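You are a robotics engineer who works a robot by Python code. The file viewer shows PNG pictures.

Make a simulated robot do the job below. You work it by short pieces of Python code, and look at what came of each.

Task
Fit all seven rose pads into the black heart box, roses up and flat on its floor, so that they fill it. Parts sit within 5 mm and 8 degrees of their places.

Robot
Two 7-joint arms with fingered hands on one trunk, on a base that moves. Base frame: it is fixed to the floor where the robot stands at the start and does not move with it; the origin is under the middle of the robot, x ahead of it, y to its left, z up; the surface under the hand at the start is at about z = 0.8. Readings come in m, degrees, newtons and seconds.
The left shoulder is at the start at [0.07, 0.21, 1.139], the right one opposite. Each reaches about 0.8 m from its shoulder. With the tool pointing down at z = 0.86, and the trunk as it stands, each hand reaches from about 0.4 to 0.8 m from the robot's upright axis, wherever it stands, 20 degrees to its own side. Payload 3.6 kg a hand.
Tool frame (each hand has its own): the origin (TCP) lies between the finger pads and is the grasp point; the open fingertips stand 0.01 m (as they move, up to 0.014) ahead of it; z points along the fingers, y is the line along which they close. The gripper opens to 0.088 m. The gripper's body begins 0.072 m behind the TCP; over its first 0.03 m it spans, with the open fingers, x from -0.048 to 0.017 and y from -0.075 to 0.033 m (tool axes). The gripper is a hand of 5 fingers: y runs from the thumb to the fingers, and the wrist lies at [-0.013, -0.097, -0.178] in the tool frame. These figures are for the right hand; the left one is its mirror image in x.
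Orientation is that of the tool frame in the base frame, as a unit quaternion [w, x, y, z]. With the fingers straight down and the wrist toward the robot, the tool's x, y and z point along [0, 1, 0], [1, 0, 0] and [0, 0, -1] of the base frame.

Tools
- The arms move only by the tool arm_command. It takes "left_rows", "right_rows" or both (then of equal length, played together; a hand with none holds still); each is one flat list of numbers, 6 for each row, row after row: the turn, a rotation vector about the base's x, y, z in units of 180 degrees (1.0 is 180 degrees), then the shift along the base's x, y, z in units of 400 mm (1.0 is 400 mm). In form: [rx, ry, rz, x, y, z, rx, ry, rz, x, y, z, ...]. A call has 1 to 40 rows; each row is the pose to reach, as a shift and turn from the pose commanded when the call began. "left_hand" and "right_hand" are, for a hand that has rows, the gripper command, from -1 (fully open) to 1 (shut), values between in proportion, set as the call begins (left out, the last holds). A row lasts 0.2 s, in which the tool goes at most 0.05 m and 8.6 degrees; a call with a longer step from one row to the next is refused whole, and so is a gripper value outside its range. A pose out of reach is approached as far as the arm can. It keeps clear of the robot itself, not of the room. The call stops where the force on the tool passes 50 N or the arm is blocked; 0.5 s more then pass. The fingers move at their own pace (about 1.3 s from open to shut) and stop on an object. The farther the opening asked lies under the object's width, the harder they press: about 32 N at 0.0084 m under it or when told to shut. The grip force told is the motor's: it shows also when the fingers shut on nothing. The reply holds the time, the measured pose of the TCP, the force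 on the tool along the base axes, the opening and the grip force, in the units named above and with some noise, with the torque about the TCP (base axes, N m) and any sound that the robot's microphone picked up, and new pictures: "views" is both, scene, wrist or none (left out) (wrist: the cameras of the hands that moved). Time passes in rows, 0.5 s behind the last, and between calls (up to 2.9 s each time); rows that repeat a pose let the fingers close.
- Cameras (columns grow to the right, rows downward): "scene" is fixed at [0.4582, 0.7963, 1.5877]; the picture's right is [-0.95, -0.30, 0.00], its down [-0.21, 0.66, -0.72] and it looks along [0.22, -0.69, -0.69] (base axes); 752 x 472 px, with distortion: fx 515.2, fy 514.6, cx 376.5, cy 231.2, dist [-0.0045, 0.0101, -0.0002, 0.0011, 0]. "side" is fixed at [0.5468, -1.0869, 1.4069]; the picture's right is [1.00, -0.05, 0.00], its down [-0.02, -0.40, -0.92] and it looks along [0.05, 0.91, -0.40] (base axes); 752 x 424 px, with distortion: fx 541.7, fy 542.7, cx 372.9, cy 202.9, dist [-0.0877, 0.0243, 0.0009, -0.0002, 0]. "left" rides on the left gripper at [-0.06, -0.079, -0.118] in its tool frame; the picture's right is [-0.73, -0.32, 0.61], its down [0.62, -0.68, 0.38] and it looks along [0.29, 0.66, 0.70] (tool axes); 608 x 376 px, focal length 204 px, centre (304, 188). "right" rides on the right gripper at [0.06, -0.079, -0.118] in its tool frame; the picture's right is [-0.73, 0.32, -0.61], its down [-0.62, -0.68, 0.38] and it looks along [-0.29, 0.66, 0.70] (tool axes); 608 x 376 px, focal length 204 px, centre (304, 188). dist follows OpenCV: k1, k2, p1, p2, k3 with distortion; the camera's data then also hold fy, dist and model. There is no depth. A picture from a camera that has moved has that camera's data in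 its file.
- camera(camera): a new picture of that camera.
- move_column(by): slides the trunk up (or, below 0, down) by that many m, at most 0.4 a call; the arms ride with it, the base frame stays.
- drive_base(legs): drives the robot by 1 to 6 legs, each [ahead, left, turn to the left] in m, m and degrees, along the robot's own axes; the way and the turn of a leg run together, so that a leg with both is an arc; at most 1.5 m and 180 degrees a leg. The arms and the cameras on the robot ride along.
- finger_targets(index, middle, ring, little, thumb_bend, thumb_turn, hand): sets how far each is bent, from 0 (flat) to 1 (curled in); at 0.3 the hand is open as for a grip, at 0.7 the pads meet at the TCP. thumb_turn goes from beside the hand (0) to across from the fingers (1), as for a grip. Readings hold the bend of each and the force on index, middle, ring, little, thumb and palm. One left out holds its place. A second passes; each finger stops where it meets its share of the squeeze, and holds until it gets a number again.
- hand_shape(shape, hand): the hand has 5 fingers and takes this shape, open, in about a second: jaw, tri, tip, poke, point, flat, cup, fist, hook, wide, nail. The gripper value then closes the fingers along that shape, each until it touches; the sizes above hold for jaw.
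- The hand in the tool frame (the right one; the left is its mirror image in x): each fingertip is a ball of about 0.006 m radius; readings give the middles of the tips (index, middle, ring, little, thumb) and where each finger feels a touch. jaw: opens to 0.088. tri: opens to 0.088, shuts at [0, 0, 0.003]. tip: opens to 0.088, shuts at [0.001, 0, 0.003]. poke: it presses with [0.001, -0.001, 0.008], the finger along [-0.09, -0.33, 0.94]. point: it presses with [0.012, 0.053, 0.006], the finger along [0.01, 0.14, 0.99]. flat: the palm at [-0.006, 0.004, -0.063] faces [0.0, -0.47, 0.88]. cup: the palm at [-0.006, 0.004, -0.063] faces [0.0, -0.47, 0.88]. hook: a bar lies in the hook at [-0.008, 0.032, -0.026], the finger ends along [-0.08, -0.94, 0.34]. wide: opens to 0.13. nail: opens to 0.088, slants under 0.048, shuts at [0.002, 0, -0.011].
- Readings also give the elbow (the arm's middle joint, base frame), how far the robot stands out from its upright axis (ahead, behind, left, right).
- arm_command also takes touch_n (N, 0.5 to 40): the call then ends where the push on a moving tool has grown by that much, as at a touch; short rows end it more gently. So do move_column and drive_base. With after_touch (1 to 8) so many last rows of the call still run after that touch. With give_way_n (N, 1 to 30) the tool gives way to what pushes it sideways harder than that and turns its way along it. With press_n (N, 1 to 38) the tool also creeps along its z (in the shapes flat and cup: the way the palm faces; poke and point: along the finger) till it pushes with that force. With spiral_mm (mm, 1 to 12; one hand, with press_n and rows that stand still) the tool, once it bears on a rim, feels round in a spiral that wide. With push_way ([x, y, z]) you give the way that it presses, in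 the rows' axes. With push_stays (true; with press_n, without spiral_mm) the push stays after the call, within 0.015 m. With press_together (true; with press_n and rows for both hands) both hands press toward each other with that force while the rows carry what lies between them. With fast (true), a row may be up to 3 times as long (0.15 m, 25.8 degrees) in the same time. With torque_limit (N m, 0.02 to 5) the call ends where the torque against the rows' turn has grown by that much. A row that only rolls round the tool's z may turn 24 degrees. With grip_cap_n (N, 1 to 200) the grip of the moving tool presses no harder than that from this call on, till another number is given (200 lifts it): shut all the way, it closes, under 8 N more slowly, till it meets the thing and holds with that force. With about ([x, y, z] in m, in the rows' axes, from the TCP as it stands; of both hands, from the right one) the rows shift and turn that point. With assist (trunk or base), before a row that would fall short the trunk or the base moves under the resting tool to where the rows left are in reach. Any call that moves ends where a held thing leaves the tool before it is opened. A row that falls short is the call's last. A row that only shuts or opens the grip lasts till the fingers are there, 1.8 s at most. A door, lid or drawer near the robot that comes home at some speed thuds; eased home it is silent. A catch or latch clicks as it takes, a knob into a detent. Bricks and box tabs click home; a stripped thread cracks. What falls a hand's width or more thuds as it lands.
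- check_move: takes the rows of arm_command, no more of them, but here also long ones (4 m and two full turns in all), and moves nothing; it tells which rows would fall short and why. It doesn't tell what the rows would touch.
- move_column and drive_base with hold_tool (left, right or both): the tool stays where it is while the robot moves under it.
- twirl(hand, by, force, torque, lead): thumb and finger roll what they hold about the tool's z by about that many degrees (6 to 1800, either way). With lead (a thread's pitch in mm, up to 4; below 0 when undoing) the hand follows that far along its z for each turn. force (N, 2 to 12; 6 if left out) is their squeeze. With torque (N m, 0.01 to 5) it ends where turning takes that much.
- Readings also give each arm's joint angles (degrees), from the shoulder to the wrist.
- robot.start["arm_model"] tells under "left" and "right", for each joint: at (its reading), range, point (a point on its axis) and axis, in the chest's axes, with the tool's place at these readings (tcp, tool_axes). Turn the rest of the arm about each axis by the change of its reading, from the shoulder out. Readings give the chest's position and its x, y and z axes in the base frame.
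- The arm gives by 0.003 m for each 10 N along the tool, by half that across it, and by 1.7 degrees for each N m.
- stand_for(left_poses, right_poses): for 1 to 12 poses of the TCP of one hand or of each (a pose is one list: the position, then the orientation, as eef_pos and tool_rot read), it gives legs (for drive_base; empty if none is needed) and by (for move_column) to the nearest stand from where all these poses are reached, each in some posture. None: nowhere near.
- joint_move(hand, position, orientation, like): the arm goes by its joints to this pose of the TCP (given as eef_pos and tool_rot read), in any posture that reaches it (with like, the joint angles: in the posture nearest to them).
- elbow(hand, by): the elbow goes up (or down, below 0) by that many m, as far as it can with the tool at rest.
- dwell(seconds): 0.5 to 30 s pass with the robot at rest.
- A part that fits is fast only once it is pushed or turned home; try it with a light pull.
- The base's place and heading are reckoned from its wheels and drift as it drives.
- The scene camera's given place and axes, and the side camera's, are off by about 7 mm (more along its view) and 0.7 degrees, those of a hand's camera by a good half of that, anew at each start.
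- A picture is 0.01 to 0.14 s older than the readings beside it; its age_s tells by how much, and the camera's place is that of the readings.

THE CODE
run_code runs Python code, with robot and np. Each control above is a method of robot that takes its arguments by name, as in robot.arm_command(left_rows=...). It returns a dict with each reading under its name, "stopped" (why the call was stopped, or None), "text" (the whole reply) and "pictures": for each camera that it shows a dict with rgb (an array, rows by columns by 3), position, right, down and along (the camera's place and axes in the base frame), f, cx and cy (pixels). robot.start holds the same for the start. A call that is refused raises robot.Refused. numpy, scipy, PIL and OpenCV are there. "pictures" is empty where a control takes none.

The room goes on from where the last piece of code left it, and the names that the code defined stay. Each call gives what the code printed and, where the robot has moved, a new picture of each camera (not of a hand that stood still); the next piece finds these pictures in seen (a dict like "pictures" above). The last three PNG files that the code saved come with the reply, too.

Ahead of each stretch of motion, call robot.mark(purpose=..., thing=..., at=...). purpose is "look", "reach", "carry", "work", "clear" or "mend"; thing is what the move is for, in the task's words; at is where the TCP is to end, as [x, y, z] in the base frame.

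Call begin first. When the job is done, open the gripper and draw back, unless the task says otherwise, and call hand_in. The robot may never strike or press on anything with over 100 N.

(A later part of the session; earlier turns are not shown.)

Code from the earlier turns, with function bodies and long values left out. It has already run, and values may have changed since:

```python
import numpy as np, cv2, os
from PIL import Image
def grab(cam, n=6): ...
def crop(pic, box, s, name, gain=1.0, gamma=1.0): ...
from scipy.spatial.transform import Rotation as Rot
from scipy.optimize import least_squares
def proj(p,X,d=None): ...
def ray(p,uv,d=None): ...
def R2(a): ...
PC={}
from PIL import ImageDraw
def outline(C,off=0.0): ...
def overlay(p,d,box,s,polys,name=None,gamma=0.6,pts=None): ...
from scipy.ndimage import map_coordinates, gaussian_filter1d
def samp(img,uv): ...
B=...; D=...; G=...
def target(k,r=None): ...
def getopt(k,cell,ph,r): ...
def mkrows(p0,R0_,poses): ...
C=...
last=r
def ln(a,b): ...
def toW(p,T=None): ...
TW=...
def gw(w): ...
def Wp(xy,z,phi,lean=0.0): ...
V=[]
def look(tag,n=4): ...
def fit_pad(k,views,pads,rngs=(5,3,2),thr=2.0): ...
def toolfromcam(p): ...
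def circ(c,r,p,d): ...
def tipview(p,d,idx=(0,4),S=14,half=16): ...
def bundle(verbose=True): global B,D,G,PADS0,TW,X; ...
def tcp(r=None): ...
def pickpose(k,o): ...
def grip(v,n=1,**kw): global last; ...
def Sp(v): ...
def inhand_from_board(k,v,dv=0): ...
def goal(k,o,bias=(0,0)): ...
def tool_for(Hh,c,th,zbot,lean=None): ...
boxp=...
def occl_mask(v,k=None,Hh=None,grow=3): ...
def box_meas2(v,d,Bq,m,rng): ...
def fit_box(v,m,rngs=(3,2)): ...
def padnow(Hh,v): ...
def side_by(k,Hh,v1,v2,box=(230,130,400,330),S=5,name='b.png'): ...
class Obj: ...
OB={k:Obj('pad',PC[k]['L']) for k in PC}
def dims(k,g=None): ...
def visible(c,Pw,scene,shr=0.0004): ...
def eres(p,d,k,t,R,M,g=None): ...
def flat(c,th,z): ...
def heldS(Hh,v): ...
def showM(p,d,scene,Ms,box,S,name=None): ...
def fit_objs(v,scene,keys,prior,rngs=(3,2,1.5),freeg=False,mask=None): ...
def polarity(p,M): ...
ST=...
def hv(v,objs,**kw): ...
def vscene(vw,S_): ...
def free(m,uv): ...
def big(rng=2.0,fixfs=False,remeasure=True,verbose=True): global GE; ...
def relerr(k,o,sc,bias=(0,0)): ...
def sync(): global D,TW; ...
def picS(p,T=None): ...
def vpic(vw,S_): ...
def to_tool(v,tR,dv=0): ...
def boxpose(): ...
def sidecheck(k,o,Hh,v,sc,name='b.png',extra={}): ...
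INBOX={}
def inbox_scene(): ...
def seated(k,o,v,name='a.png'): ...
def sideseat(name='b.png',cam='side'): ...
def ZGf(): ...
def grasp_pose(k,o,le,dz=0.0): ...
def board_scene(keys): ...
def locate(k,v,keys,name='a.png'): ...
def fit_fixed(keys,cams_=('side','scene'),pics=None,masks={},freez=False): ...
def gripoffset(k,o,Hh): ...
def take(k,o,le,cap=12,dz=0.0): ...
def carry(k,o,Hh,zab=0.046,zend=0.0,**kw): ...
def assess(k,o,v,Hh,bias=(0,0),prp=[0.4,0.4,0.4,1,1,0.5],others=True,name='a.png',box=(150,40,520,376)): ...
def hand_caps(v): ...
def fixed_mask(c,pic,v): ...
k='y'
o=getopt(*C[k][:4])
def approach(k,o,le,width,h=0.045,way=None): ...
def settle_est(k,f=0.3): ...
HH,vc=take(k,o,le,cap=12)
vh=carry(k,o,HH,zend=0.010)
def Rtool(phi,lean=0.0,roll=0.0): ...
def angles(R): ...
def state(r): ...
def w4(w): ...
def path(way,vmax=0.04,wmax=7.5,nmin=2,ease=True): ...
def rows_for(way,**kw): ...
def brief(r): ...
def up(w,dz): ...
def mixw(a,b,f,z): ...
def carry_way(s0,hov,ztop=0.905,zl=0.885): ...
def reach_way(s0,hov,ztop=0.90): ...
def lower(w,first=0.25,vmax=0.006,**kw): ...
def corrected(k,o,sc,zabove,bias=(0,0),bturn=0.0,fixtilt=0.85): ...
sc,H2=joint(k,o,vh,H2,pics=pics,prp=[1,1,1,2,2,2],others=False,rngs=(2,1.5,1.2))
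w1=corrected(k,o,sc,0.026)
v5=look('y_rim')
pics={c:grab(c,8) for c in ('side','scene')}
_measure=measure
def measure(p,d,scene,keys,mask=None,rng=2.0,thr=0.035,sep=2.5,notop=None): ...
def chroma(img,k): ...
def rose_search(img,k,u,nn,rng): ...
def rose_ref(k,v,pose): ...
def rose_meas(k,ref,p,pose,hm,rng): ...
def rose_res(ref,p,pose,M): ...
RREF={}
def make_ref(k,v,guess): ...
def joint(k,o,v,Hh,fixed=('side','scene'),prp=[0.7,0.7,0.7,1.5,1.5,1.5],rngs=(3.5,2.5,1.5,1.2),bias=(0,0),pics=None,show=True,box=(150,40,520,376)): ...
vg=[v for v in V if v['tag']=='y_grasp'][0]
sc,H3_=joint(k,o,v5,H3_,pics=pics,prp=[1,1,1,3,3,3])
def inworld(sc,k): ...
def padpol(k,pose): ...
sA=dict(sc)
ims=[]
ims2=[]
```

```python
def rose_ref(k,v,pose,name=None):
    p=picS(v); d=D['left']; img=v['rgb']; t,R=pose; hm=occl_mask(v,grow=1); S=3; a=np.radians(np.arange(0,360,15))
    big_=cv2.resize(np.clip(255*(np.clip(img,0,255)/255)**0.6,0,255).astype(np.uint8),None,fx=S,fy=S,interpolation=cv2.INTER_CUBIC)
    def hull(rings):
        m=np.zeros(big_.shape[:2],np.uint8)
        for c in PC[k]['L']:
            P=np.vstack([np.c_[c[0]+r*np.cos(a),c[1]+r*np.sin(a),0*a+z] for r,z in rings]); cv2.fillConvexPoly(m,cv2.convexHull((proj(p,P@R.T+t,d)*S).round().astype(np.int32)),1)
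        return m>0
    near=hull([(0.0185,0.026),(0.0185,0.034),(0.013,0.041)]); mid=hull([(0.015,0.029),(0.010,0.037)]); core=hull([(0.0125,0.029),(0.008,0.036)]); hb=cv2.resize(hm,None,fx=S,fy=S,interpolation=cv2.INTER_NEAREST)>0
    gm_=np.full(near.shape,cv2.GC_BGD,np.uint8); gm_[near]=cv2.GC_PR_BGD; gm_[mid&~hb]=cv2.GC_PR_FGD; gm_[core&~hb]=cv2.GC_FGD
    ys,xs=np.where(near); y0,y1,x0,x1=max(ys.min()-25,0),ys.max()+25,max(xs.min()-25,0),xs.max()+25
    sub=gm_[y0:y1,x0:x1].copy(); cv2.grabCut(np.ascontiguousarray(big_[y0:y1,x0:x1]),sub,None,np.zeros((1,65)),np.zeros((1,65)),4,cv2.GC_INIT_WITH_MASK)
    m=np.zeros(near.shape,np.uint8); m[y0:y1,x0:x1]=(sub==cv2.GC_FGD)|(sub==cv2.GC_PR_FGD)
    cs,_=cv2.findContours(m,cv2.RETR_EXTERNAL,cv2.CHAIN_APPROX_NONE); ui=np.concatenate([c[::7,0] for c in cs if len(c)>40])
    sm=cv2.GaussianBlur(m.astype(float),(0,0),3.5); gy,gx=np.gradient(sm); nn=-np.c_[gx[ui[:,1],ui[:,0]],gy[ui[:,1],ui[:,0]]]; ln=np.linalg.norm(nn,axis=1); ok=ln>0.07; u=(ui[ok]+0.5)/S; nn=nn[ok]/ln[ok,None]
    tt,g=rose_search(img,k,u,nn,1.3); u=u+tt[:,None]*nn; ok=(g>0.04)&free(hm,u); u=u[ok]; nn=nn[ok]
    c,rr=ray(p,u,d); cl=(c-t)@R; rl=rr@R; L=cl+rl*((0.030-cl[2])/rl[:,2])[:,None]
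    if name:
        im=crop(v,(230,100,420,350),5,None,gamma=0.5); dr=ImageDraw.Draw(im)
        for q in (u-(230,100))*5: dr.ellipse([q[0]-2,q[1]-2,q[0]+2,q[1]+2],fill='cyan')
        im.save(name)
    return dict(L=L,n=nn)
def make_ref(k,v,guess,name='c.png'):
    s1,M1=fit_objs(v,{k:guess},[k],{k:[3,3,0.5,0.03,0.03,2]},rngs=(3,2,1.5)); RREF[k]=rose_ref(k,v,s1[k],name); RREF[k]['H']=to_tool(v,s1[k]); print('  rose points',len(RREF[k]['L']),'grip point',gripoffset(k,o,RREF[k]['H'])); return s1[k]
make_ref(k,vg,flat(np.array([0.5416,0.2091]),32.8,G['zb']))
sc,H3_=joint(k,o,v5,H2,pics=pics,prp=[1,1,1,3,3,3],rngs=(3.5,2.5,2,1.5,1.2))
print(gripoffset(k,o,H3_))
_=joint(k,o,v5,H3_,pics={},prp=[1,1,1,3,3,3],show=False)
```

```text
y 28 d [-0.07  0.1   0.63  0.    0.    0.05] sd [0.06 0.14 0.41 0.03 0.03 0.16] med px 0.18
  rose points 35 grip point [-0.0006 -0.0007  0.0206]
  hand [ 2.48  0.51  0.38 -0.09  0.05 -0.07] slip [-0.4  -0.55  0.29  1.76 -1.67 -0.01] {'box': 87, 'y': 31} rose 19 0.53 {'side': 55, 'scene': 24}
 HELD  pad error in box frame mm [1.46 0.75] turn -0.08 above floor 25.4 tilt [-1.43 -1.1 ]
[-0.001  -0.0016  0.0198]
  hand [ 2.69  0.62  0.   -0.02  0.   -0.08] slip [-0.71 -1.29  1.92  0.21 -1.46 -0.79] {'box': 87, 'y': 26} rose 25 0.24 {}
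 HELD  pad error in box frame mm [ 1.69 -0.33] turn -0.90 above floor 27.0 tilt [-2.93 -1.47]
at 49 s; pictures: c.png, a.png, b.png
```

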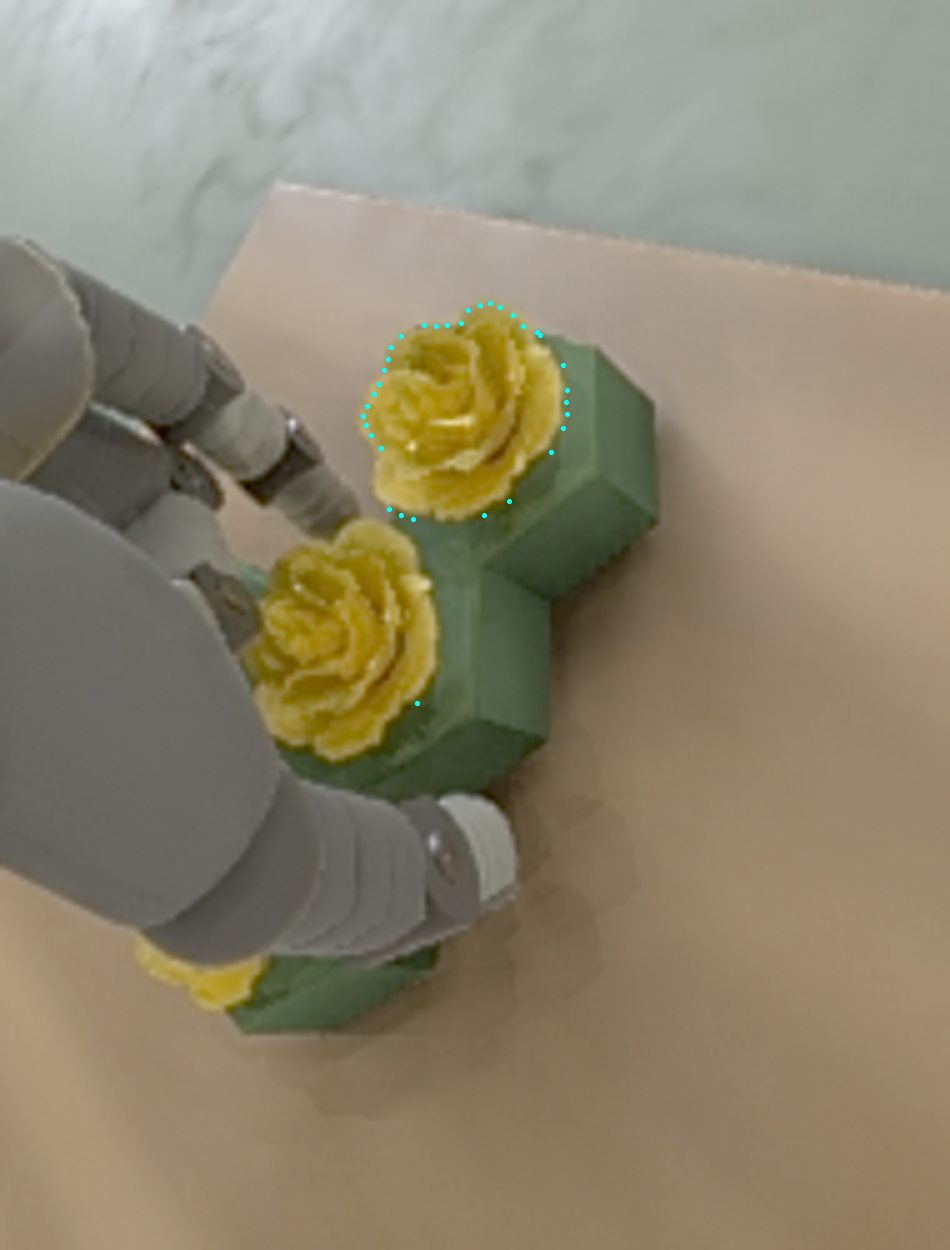

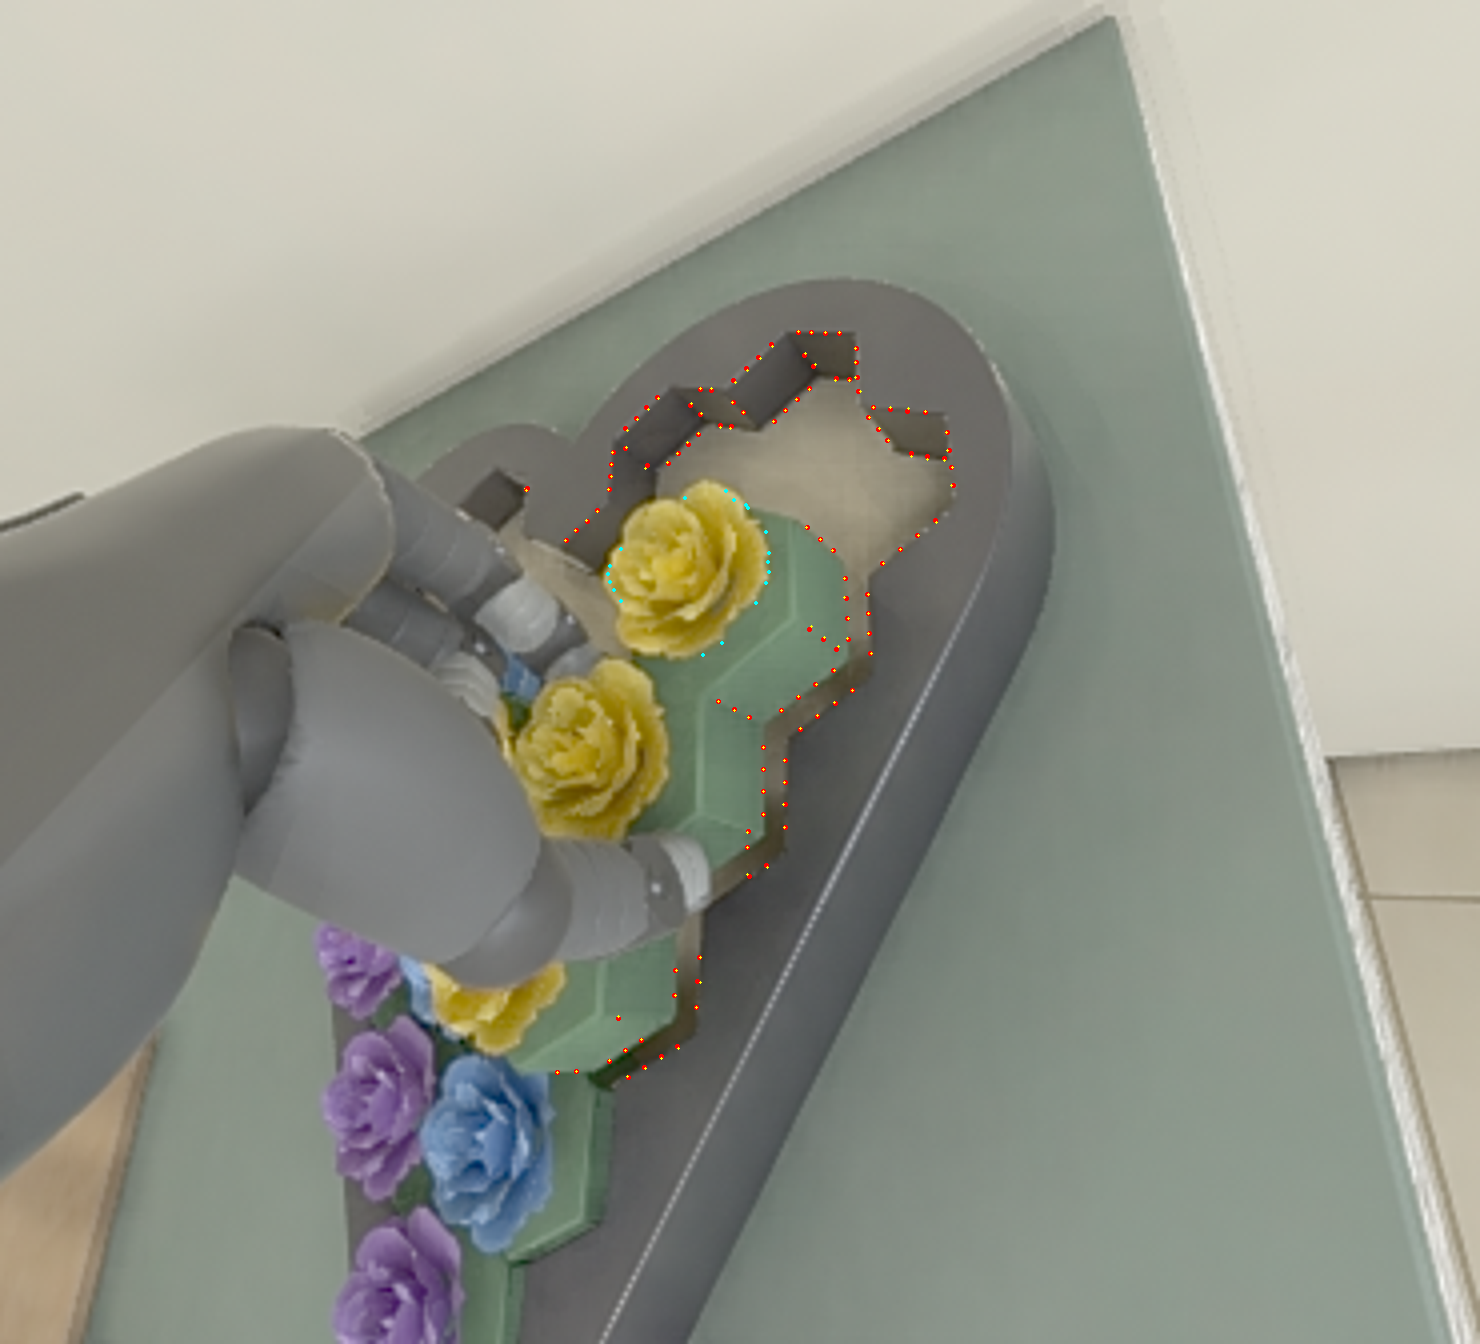

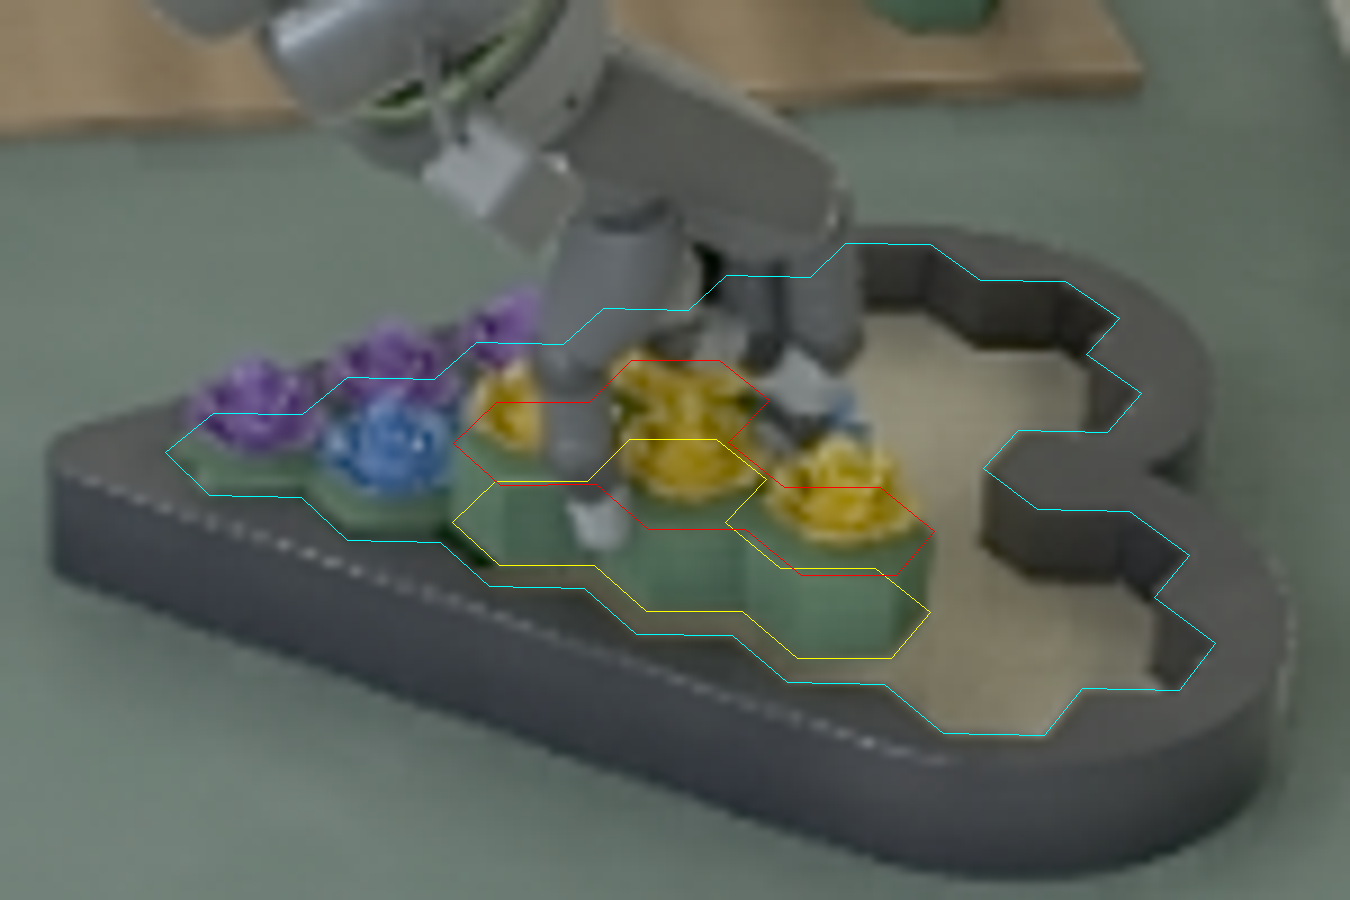

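```python
def rose_search(img,k,u,nn,rng):
    ts=np.arange(-rng-2,rng+2.01,0.1); f=(np.clip(samp(img,u[:,None]+ts[None,:,None]*nn[:,None]),1,255)/255)**1.6
    g=np.linalg.norm(gaussian_filter1d(f,5,axis=1,order=1,mode='nearest')*10,axis=-1); w=np.abs(ts)<=rng; i=np.where(w[None],g,-1).argmax(1)
    return ts[i],np.where(np.abs(ts[i])<rng-0.15,g[np.arange(len(i)),i]/(np.linalg.norm(f[:,w].mean(1),axis=1)+0.01)*0.5,0)
make_ref(k,vg,flat(np.array([0.5416,0.2091]),32.8,G['zb']))
sc,H3_=joint(k,o,v5,H2,pics=pics,prp=[1,1,1,3,3,3],rngs=(3.5,2.5,2,1.5,1.2),show=False)
e,a,z=relerr(k,o,sc)
if np.abs(e*1000-[1.3,0.6]).max()<0.6:
    w2=corrected(k,o,sc,0.0115,bias=(0.0,0.0001),fixtilt=0.4); print(w2,state(last))
    r=lower(w2,first=0.12,touch_n=2.5,vmax=0.003,ease=False)
    v6=look('y_in'); sc,H4=joint(k,o,v6,H3_,prp=[0.5,0.5,0.5,1,1,1])
```

```text
y 28 d [-0.07  0.1   0.63  0.    0.    0.05] sd [0.06 0.14 0.41 0.03 0.03 0.16] med px 0.18
  rose points 67 grip point [-0.0006 -0.0007  0.0206]
  hand [ 2.47  0.5   0.49 -0.1   0.06 -0.09] slip [-0.38 -0.48 -0.17  2.46 -2.13  0.18] {'box': 89, 'y': 31} rose 55 0.26 {'side': 45, 'scene': 23}
 HELD  pad error in box frame mm [1.58 1.06] turn 0.07 above floor 25.1 tilt [-1.82 -1.82]
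  pad error in box frame mm [1.58 1.06] turn 0.07 above floor 25.1 tilt [-1.82 -1.82]
(array([ 0.7133, -0.1718,  0.8419]), np.float64(25.352966289431073), np.float64(1.4536135063199302), np.float64(-1.2533356389461283)) (array([ 0.7147, -0.1712,  0.8555]), np.float64(25.433513661765367), np.float64(1.729074092781333), np.float64(-2.246586027587821))
t 50.3 stop None | S [ 0.7133 -0.1773  0.8411] phi 25.59 lean 1.79 roll -1.67 | F [0.0, 0.5, -0.1] T [0.02, 0.02, 0.01] w 0.0286 grip 11.9 ff [11.6, 0.0, 0.1, 0.1, 11.3, 0.1]
   tips [-0.0001  0.0202  0.0029] [ 0.0009 -0.0211  0.0019] q [97.0, 30.9, -126.8, 74.5, 67.1, -74.3, 115.8] chest z 1.1404 ['left_touch: [[0.0008, 0.0168, 0.0027], -, -, -, [0.0012, -0.0182, 0.0021]]']
  hand [ 0.78 -0.07  0.44 -0.01 -0.07 -0.2 ] slip [-0.23  0.46 -0.4  -0.6   0.45 -0.91] {'box': 96, 'y': 9} rose 55 0.19 {'side': 27, 'scene': 8}
 HELD  pad error in box frame mm [-0.22  0.69] turn -0.78 above floor 10.7 tilt [-1.04 -1.04]
at 50 s; pictures: scene, left, side, c.png, a.png, b.png
```

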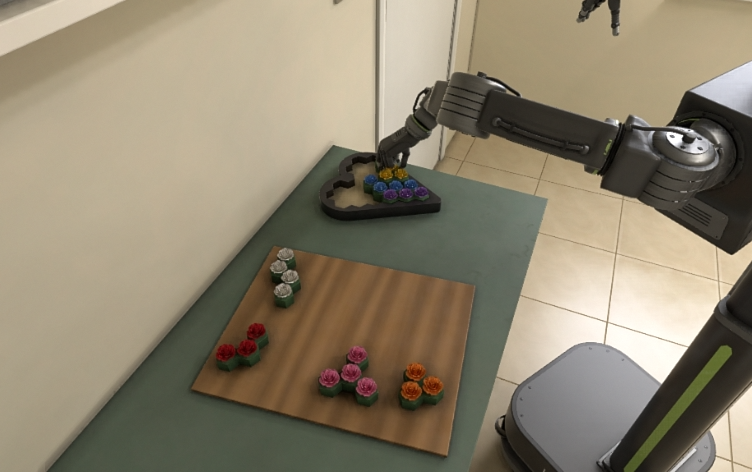

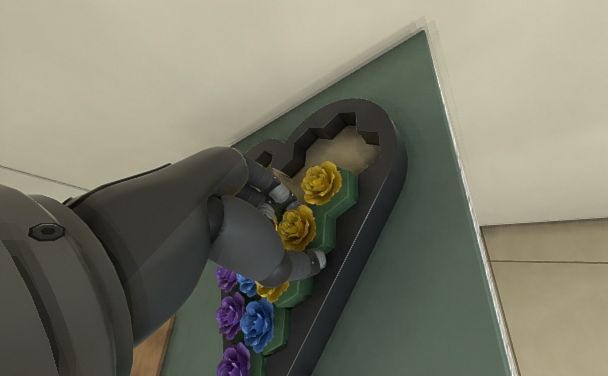

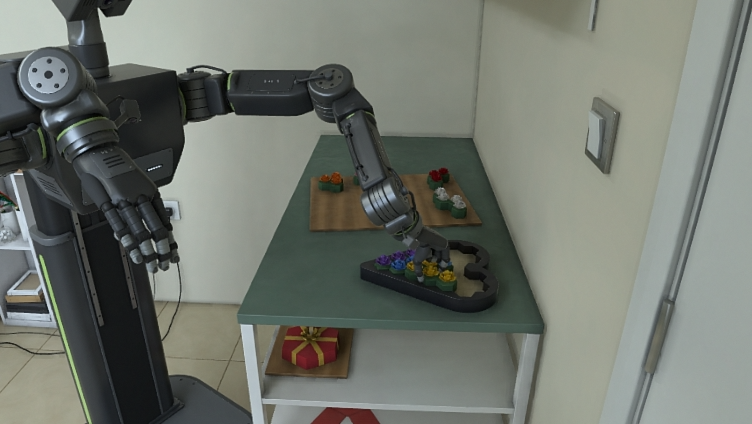

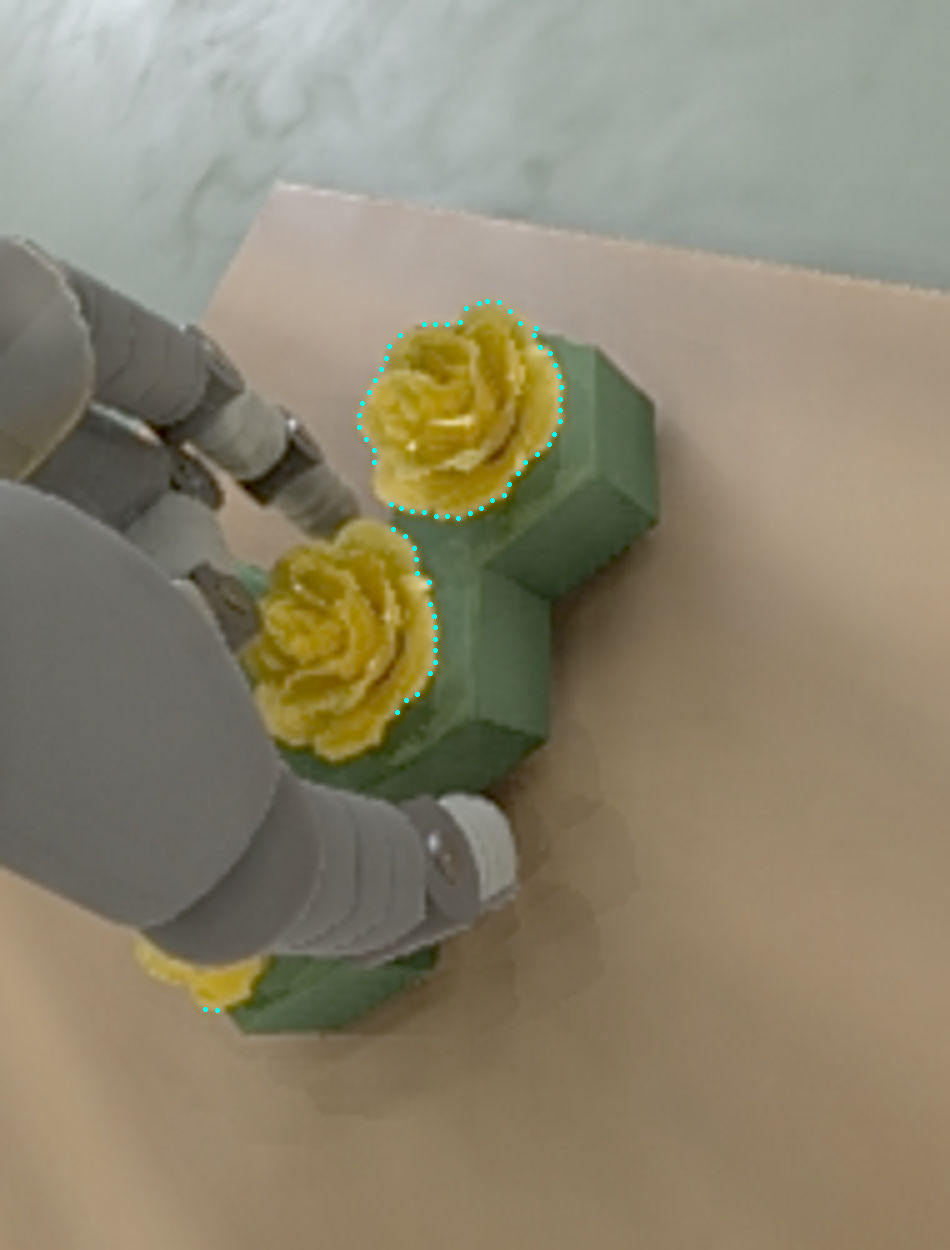

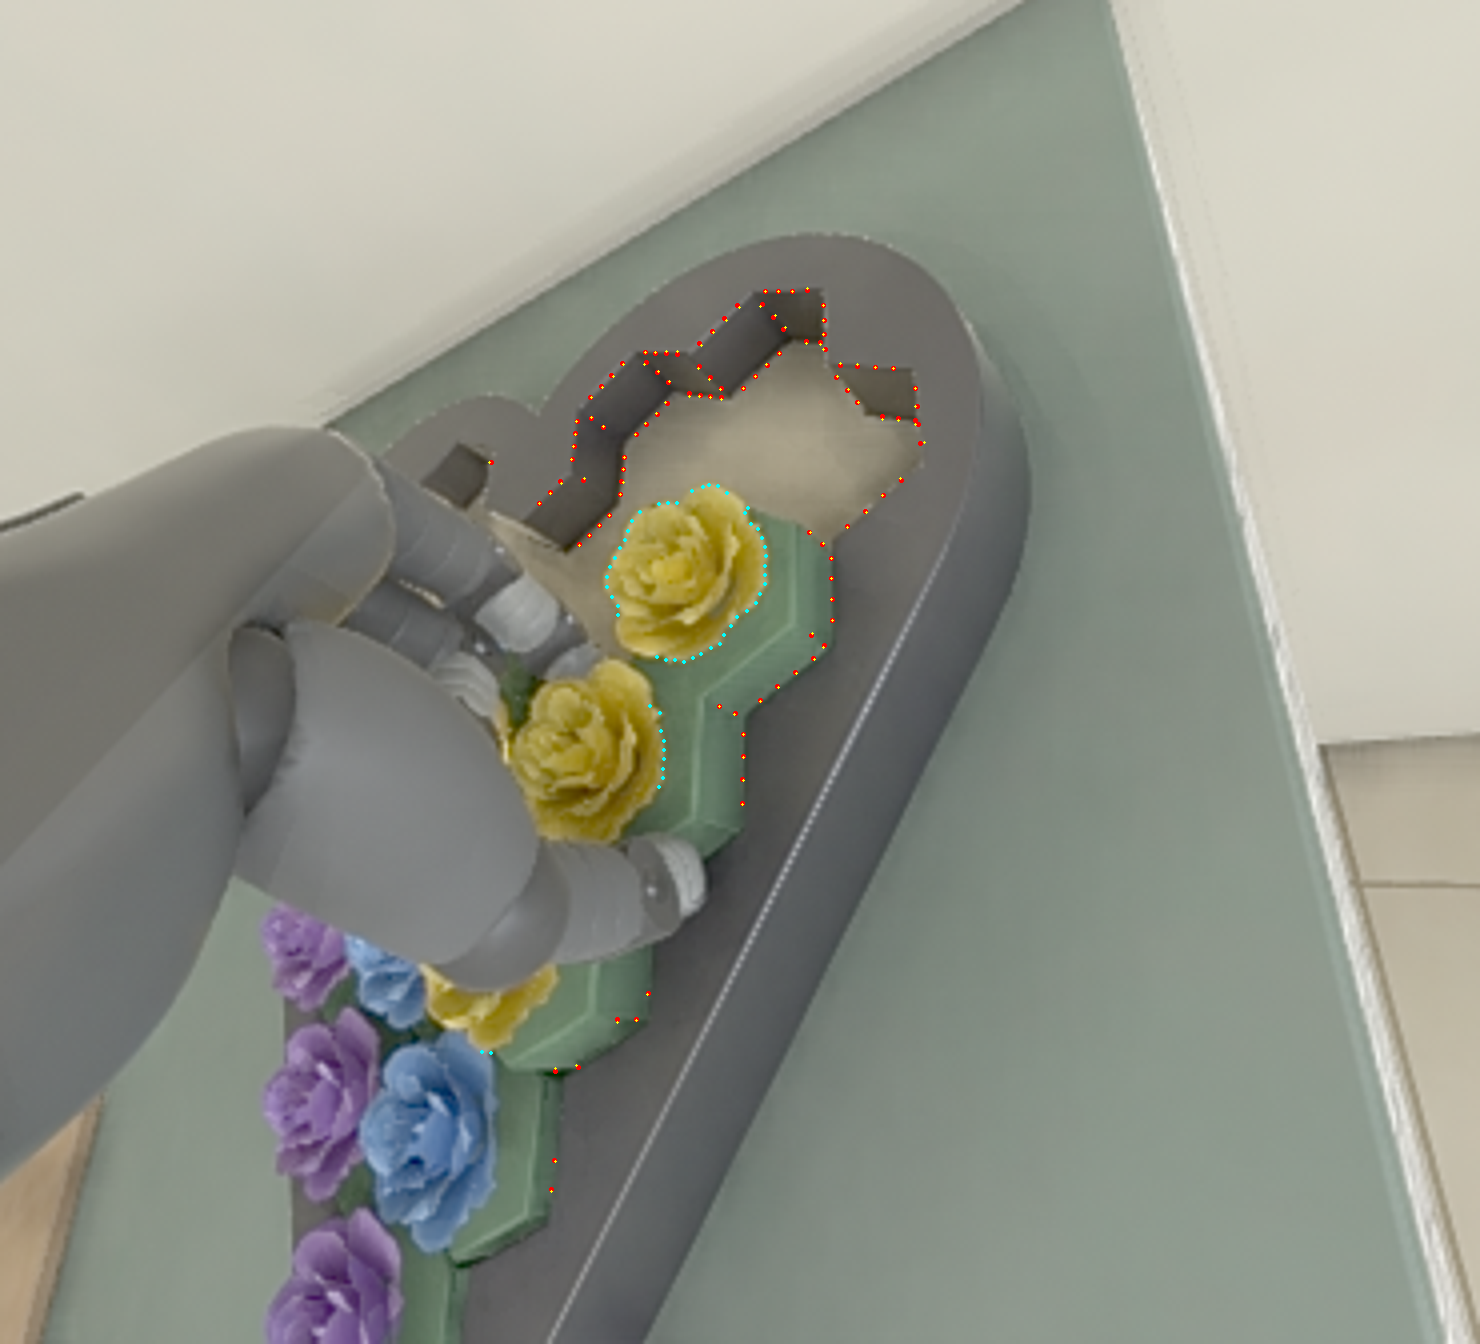

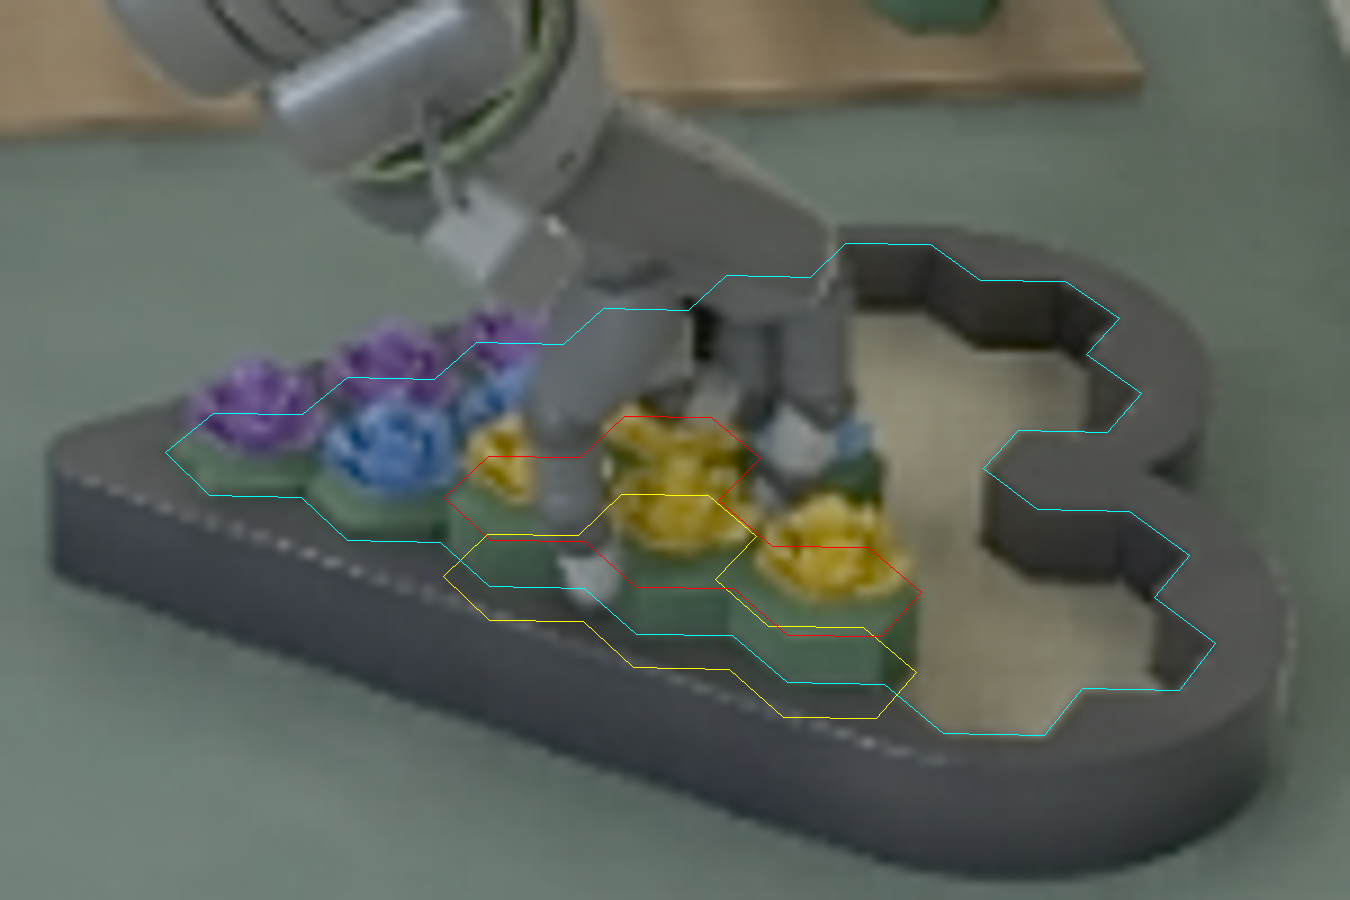

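```python
robot.mark(purpose='clear',thing='yellow rose pad',at=[float(x) for x in state(last)[0]+[0,0,0.04]])
r=grip(gw(0.044))
v7=look('y_rel')
def seatcheck(k,o,v):
    c,th=goal(k,o); Hs=to_tool(v,flat(c,th,B['zf'])); sc,_=joint(k,o,v,Hs,prp=[2,2,2,2,2,2]); e,a,z=relerr(k,o,sc); INBOX[k]=dict(c=target(k)[0]+np.clip(e,-0.001,0.001),th=o['r']+np.clip(a,-0.7,0.7)); return sc
sc=seatcheck(k,o,v7)
```

```text
t 51.9 stop None | S [ 0.7131 -0.1775  0.8412] phi 25.54 lean 1.79 roll -1.67 | F [-0.2, 0.3, -1.0] T [0.0, 0.02, 0.01] w 0.0441 grip 0.0 ff [0.0, 0.1, 0.1, 0.0, 0.0, 0.0]
   tips [-0.0005  0.0273  0.0026] [ 0.0008 -0.0292  0.002 ] q [97.0, 30.9, -126.8, 74.5, 67.1, -74.3, 115.8] chest z 1.1404 []
  hand [ 0.77 -0.1   0.15  0.03 -0.03 -0.12] slip [-0.55 -0.36  0.71  0.54 -0.04  1.37] {'box': 89, 'y': 1} rose 64 0.19 {'side': 2, 'scene': 0}
 HELD  pad error in box frame mm [ 0.09 -0.12] turn 1.25 above floor 0.9 tilt [-0.02 -0.57]
  pad error in box frame mm [ 0.09 -0.12] turn 1.25 above floor 0.9 tilt [-0.02 -0.57]
at 52 s; pictures: scene, left, side, a.png, b.png
```

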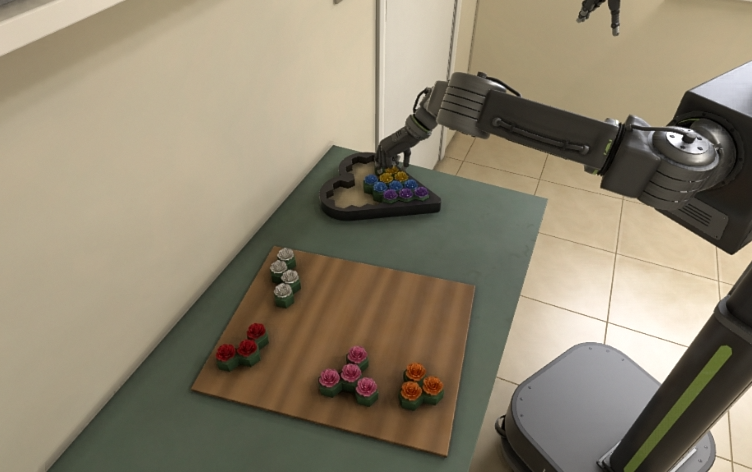

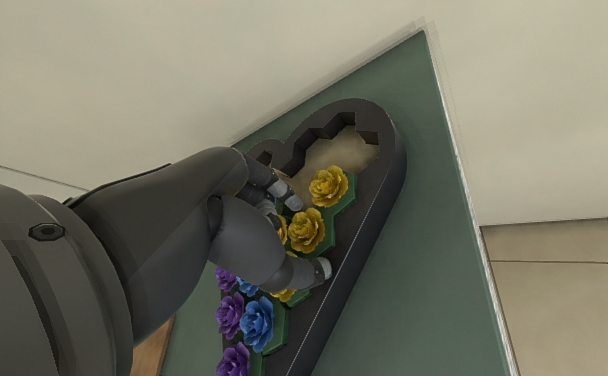

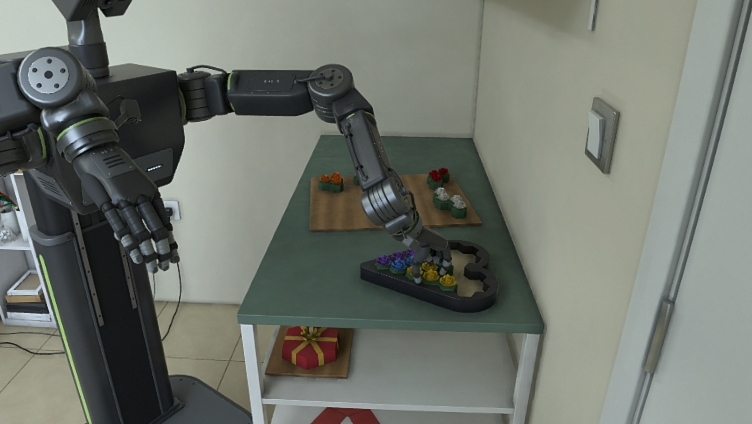

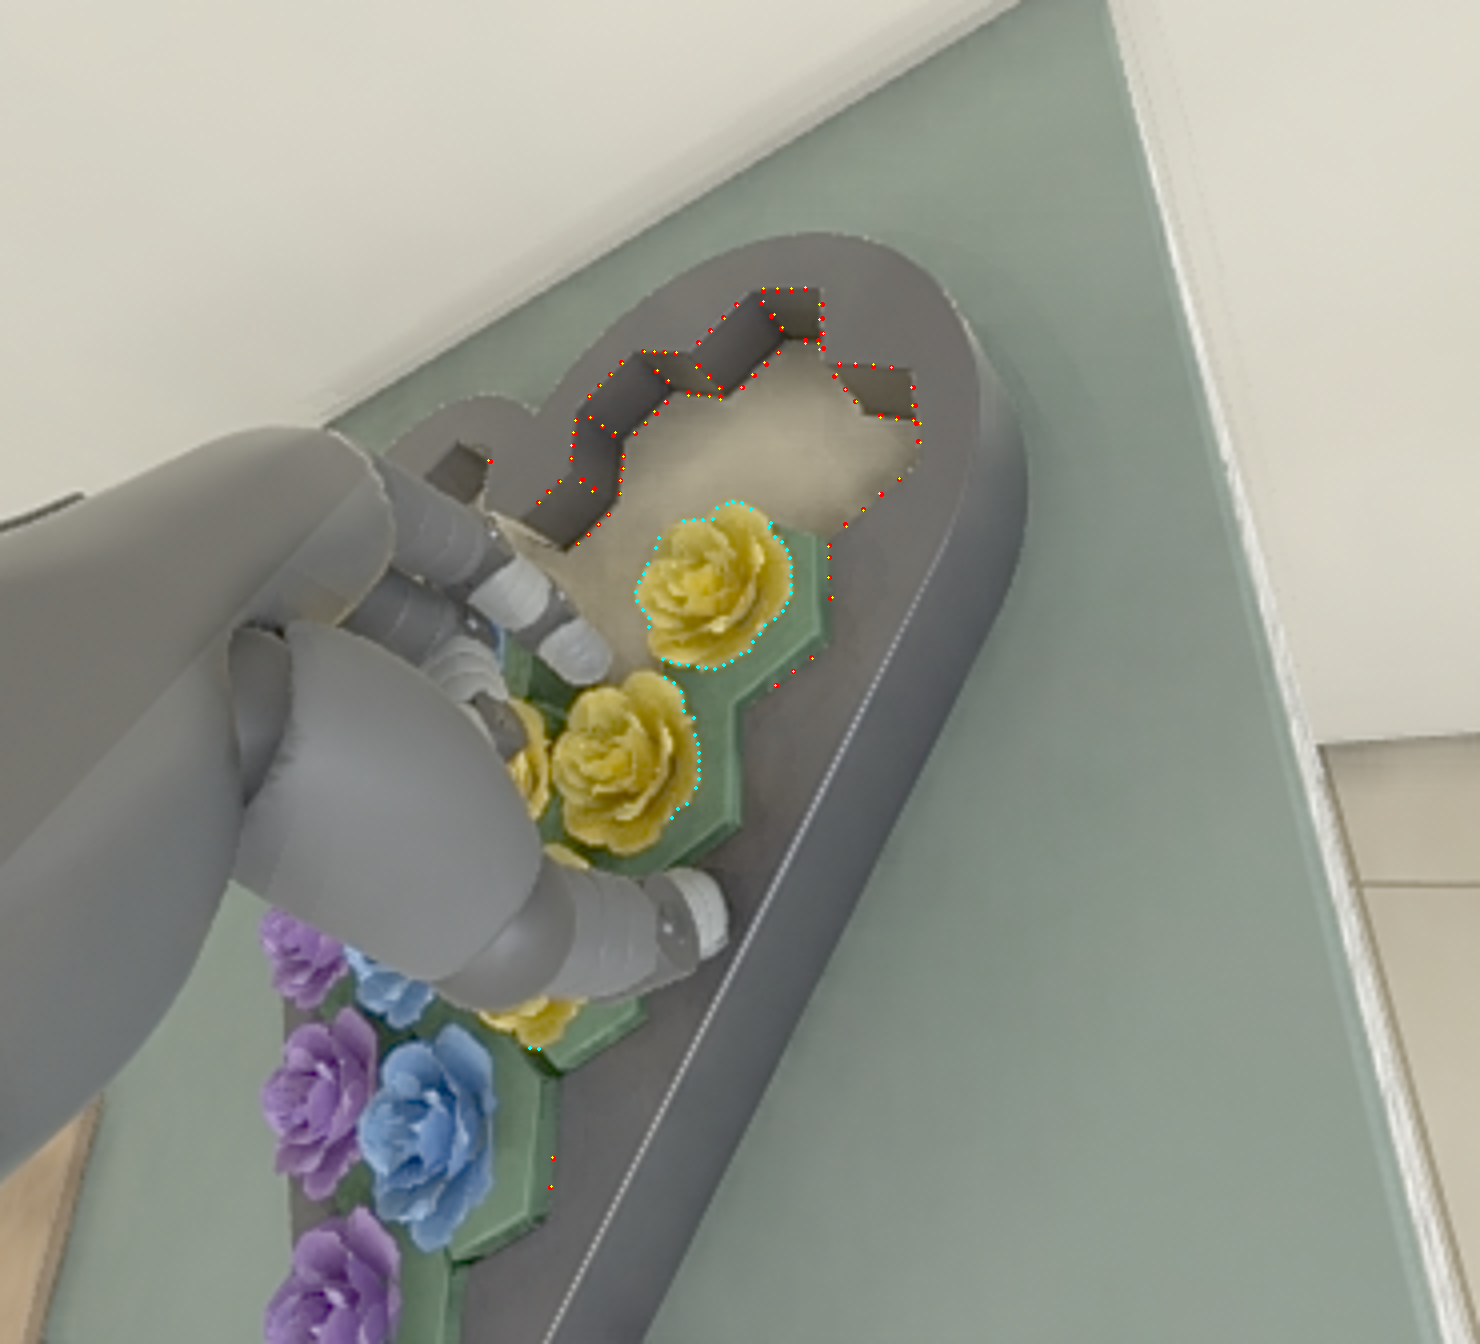

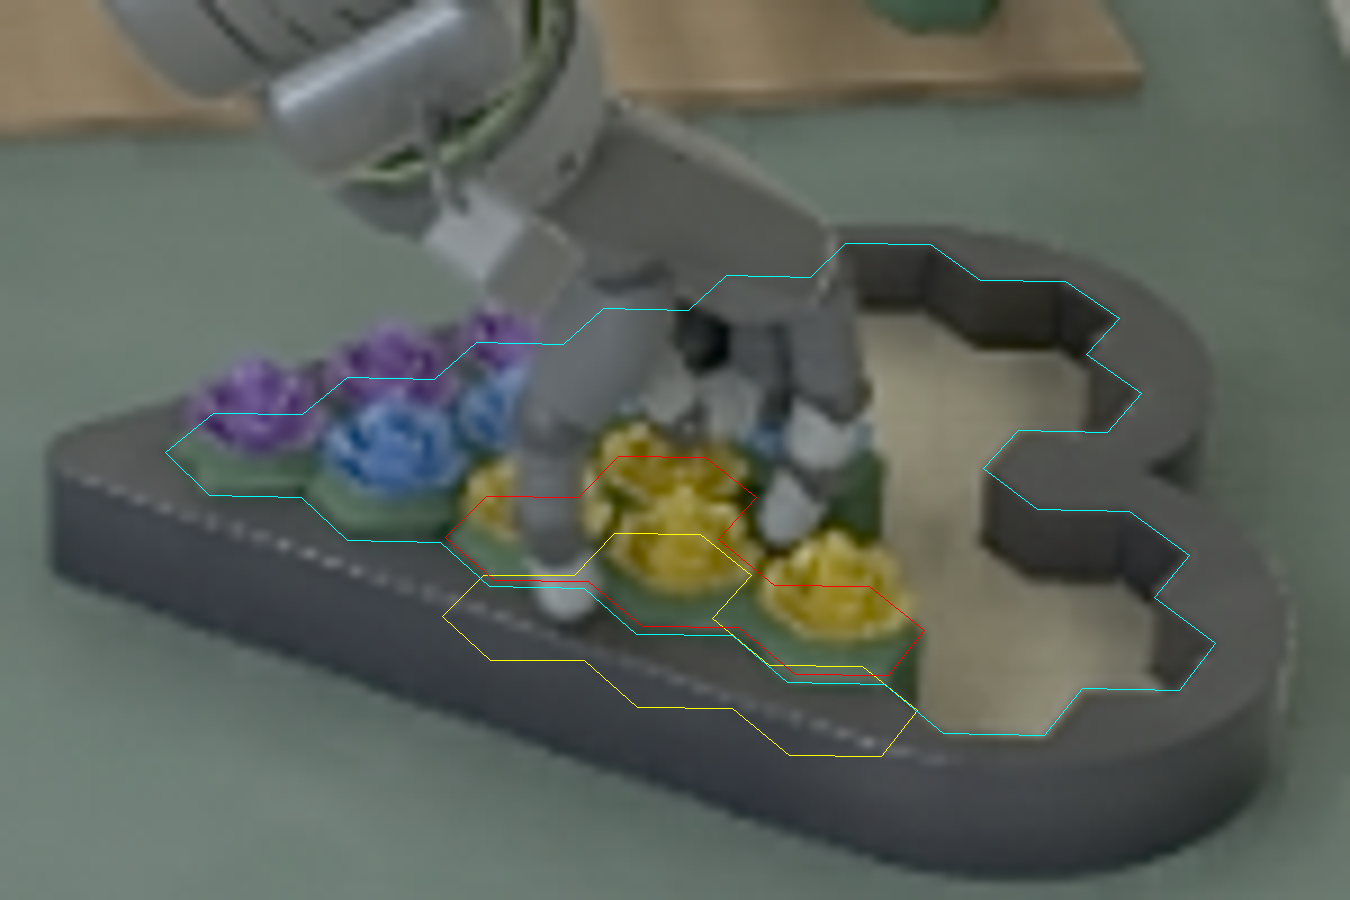

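```python
k='k'; o=getopt(*C[k][:4])
def chainchk(k,o,le):
    gp=grasp_pose(k,o,le); c,th=goal(k,o); R=Rtool(o['ph']+B['th'],le); pl=(toW(np.r_[B['c']+R2(B['th'])@o['g'],B['zf']+0.017]-R@[0,0,0.0033]),o['ph']+B['th']-TW[3],le)
    w=reach_way(state(last),up(gp,0.045))+[gp]+carry_way(gp,up(pl,0.046))+[pl]
    t=robot.check_move(left_rows=mkrows(*tcp(last),[(a[0],Rtool(*a[1:])) for a in w]))['text'].split('\n')[0]; print(k,le,t[:230]); return t.startswith('every')
res_={le:chainchk(k,o,le) for le in (0,5,10,15)}
```

```text
k 0 left hand would fall short: row 13 (row 13: the arm is stretched; short by 0.017 m and 0.0 degrees; the last pose is in reach with the trunk moved by -0.05 m; with assist the robot looks for a place from which the rows are in reac
k 5 every row is in reach
k 10 every row is in reach
k 15 every row is in reach
at 52 s; pictures: scene, side
```

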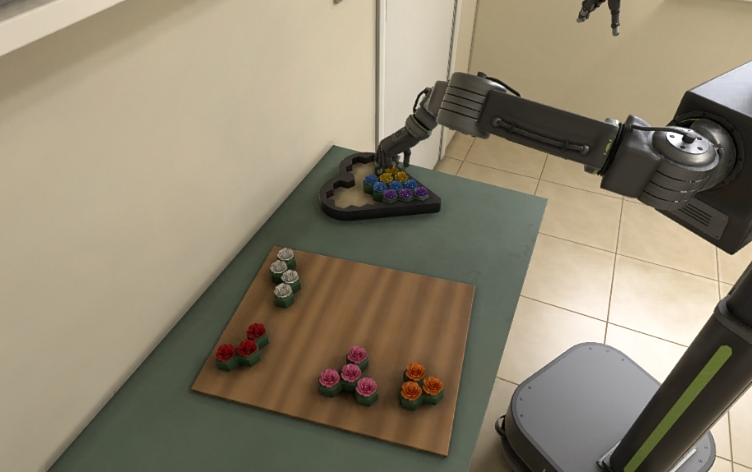

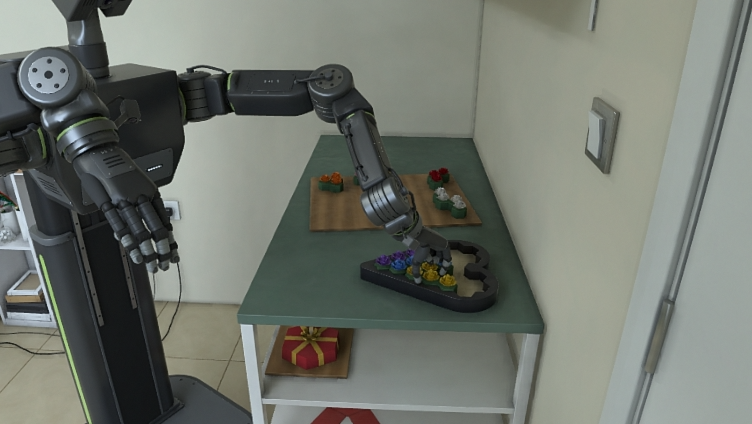

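```python
le=10
def grasp_pose(k,o,le,dz=0.0):
    xy,ph=pickpose(k,o); R=Rtool(ph,le); p=np.r_[xy,G['zb']+0.017+dz]-R@np.array([0,-0.0006,0.003 if o['n']==1 else 0.0022])
    return (toW(p),ph-TW[3],le)
v1=approach(k,o,le,0.085)
out,bx,pics=fit_fixed(['y','b']); sv=sideseat(); sideseat('c.png','scene')
```

```text
18 every row is in reach
t 56.8 stop None | S [0.608  0.3804 0.8715] phi -26.78 lean 9.46 roll 0.26 | F [-0.6, 0.0, 0.5] T [0.03, 0.03, 0.0] w 0.0798 grip 0.2 ff [0.1, 0.0, 0.1, 0.0, 0.0, 0.0]
   tips [0.0001 0.0469 0.0027] [-0.0006 -0.0491  0.0018] q [104.1, 134.8, -106.8, 97.4, 89.1, -48.0, -31.9] chest z 1.14 []
   k 36 d [ 0.58  0.37  0.06  0.    0.   -0.23] sd [0.14 0.08 0.27 0.05 0.05 0.15] med px 0.13
  located k {'c': array([0.6239, 0.3732]), 'th': np.float64(2.4787643270078483)} shift mm [0.6 0.4]
  box shift [-0.03  0.11 -0.01]
   y error mm [-0.59 -1.  ] turn 1.79 z,tilt [ 0. -0. -0.] {'side': 10, 'scene': 5}
   b error mm [-0.49  1.17] turn 0.43 z,tilt [ 0.6 -0.  -0. ] {'side': 12, 'scene': 16}
at 57 s; pictures: scene, left, side, a.png, b.png, c.png
```

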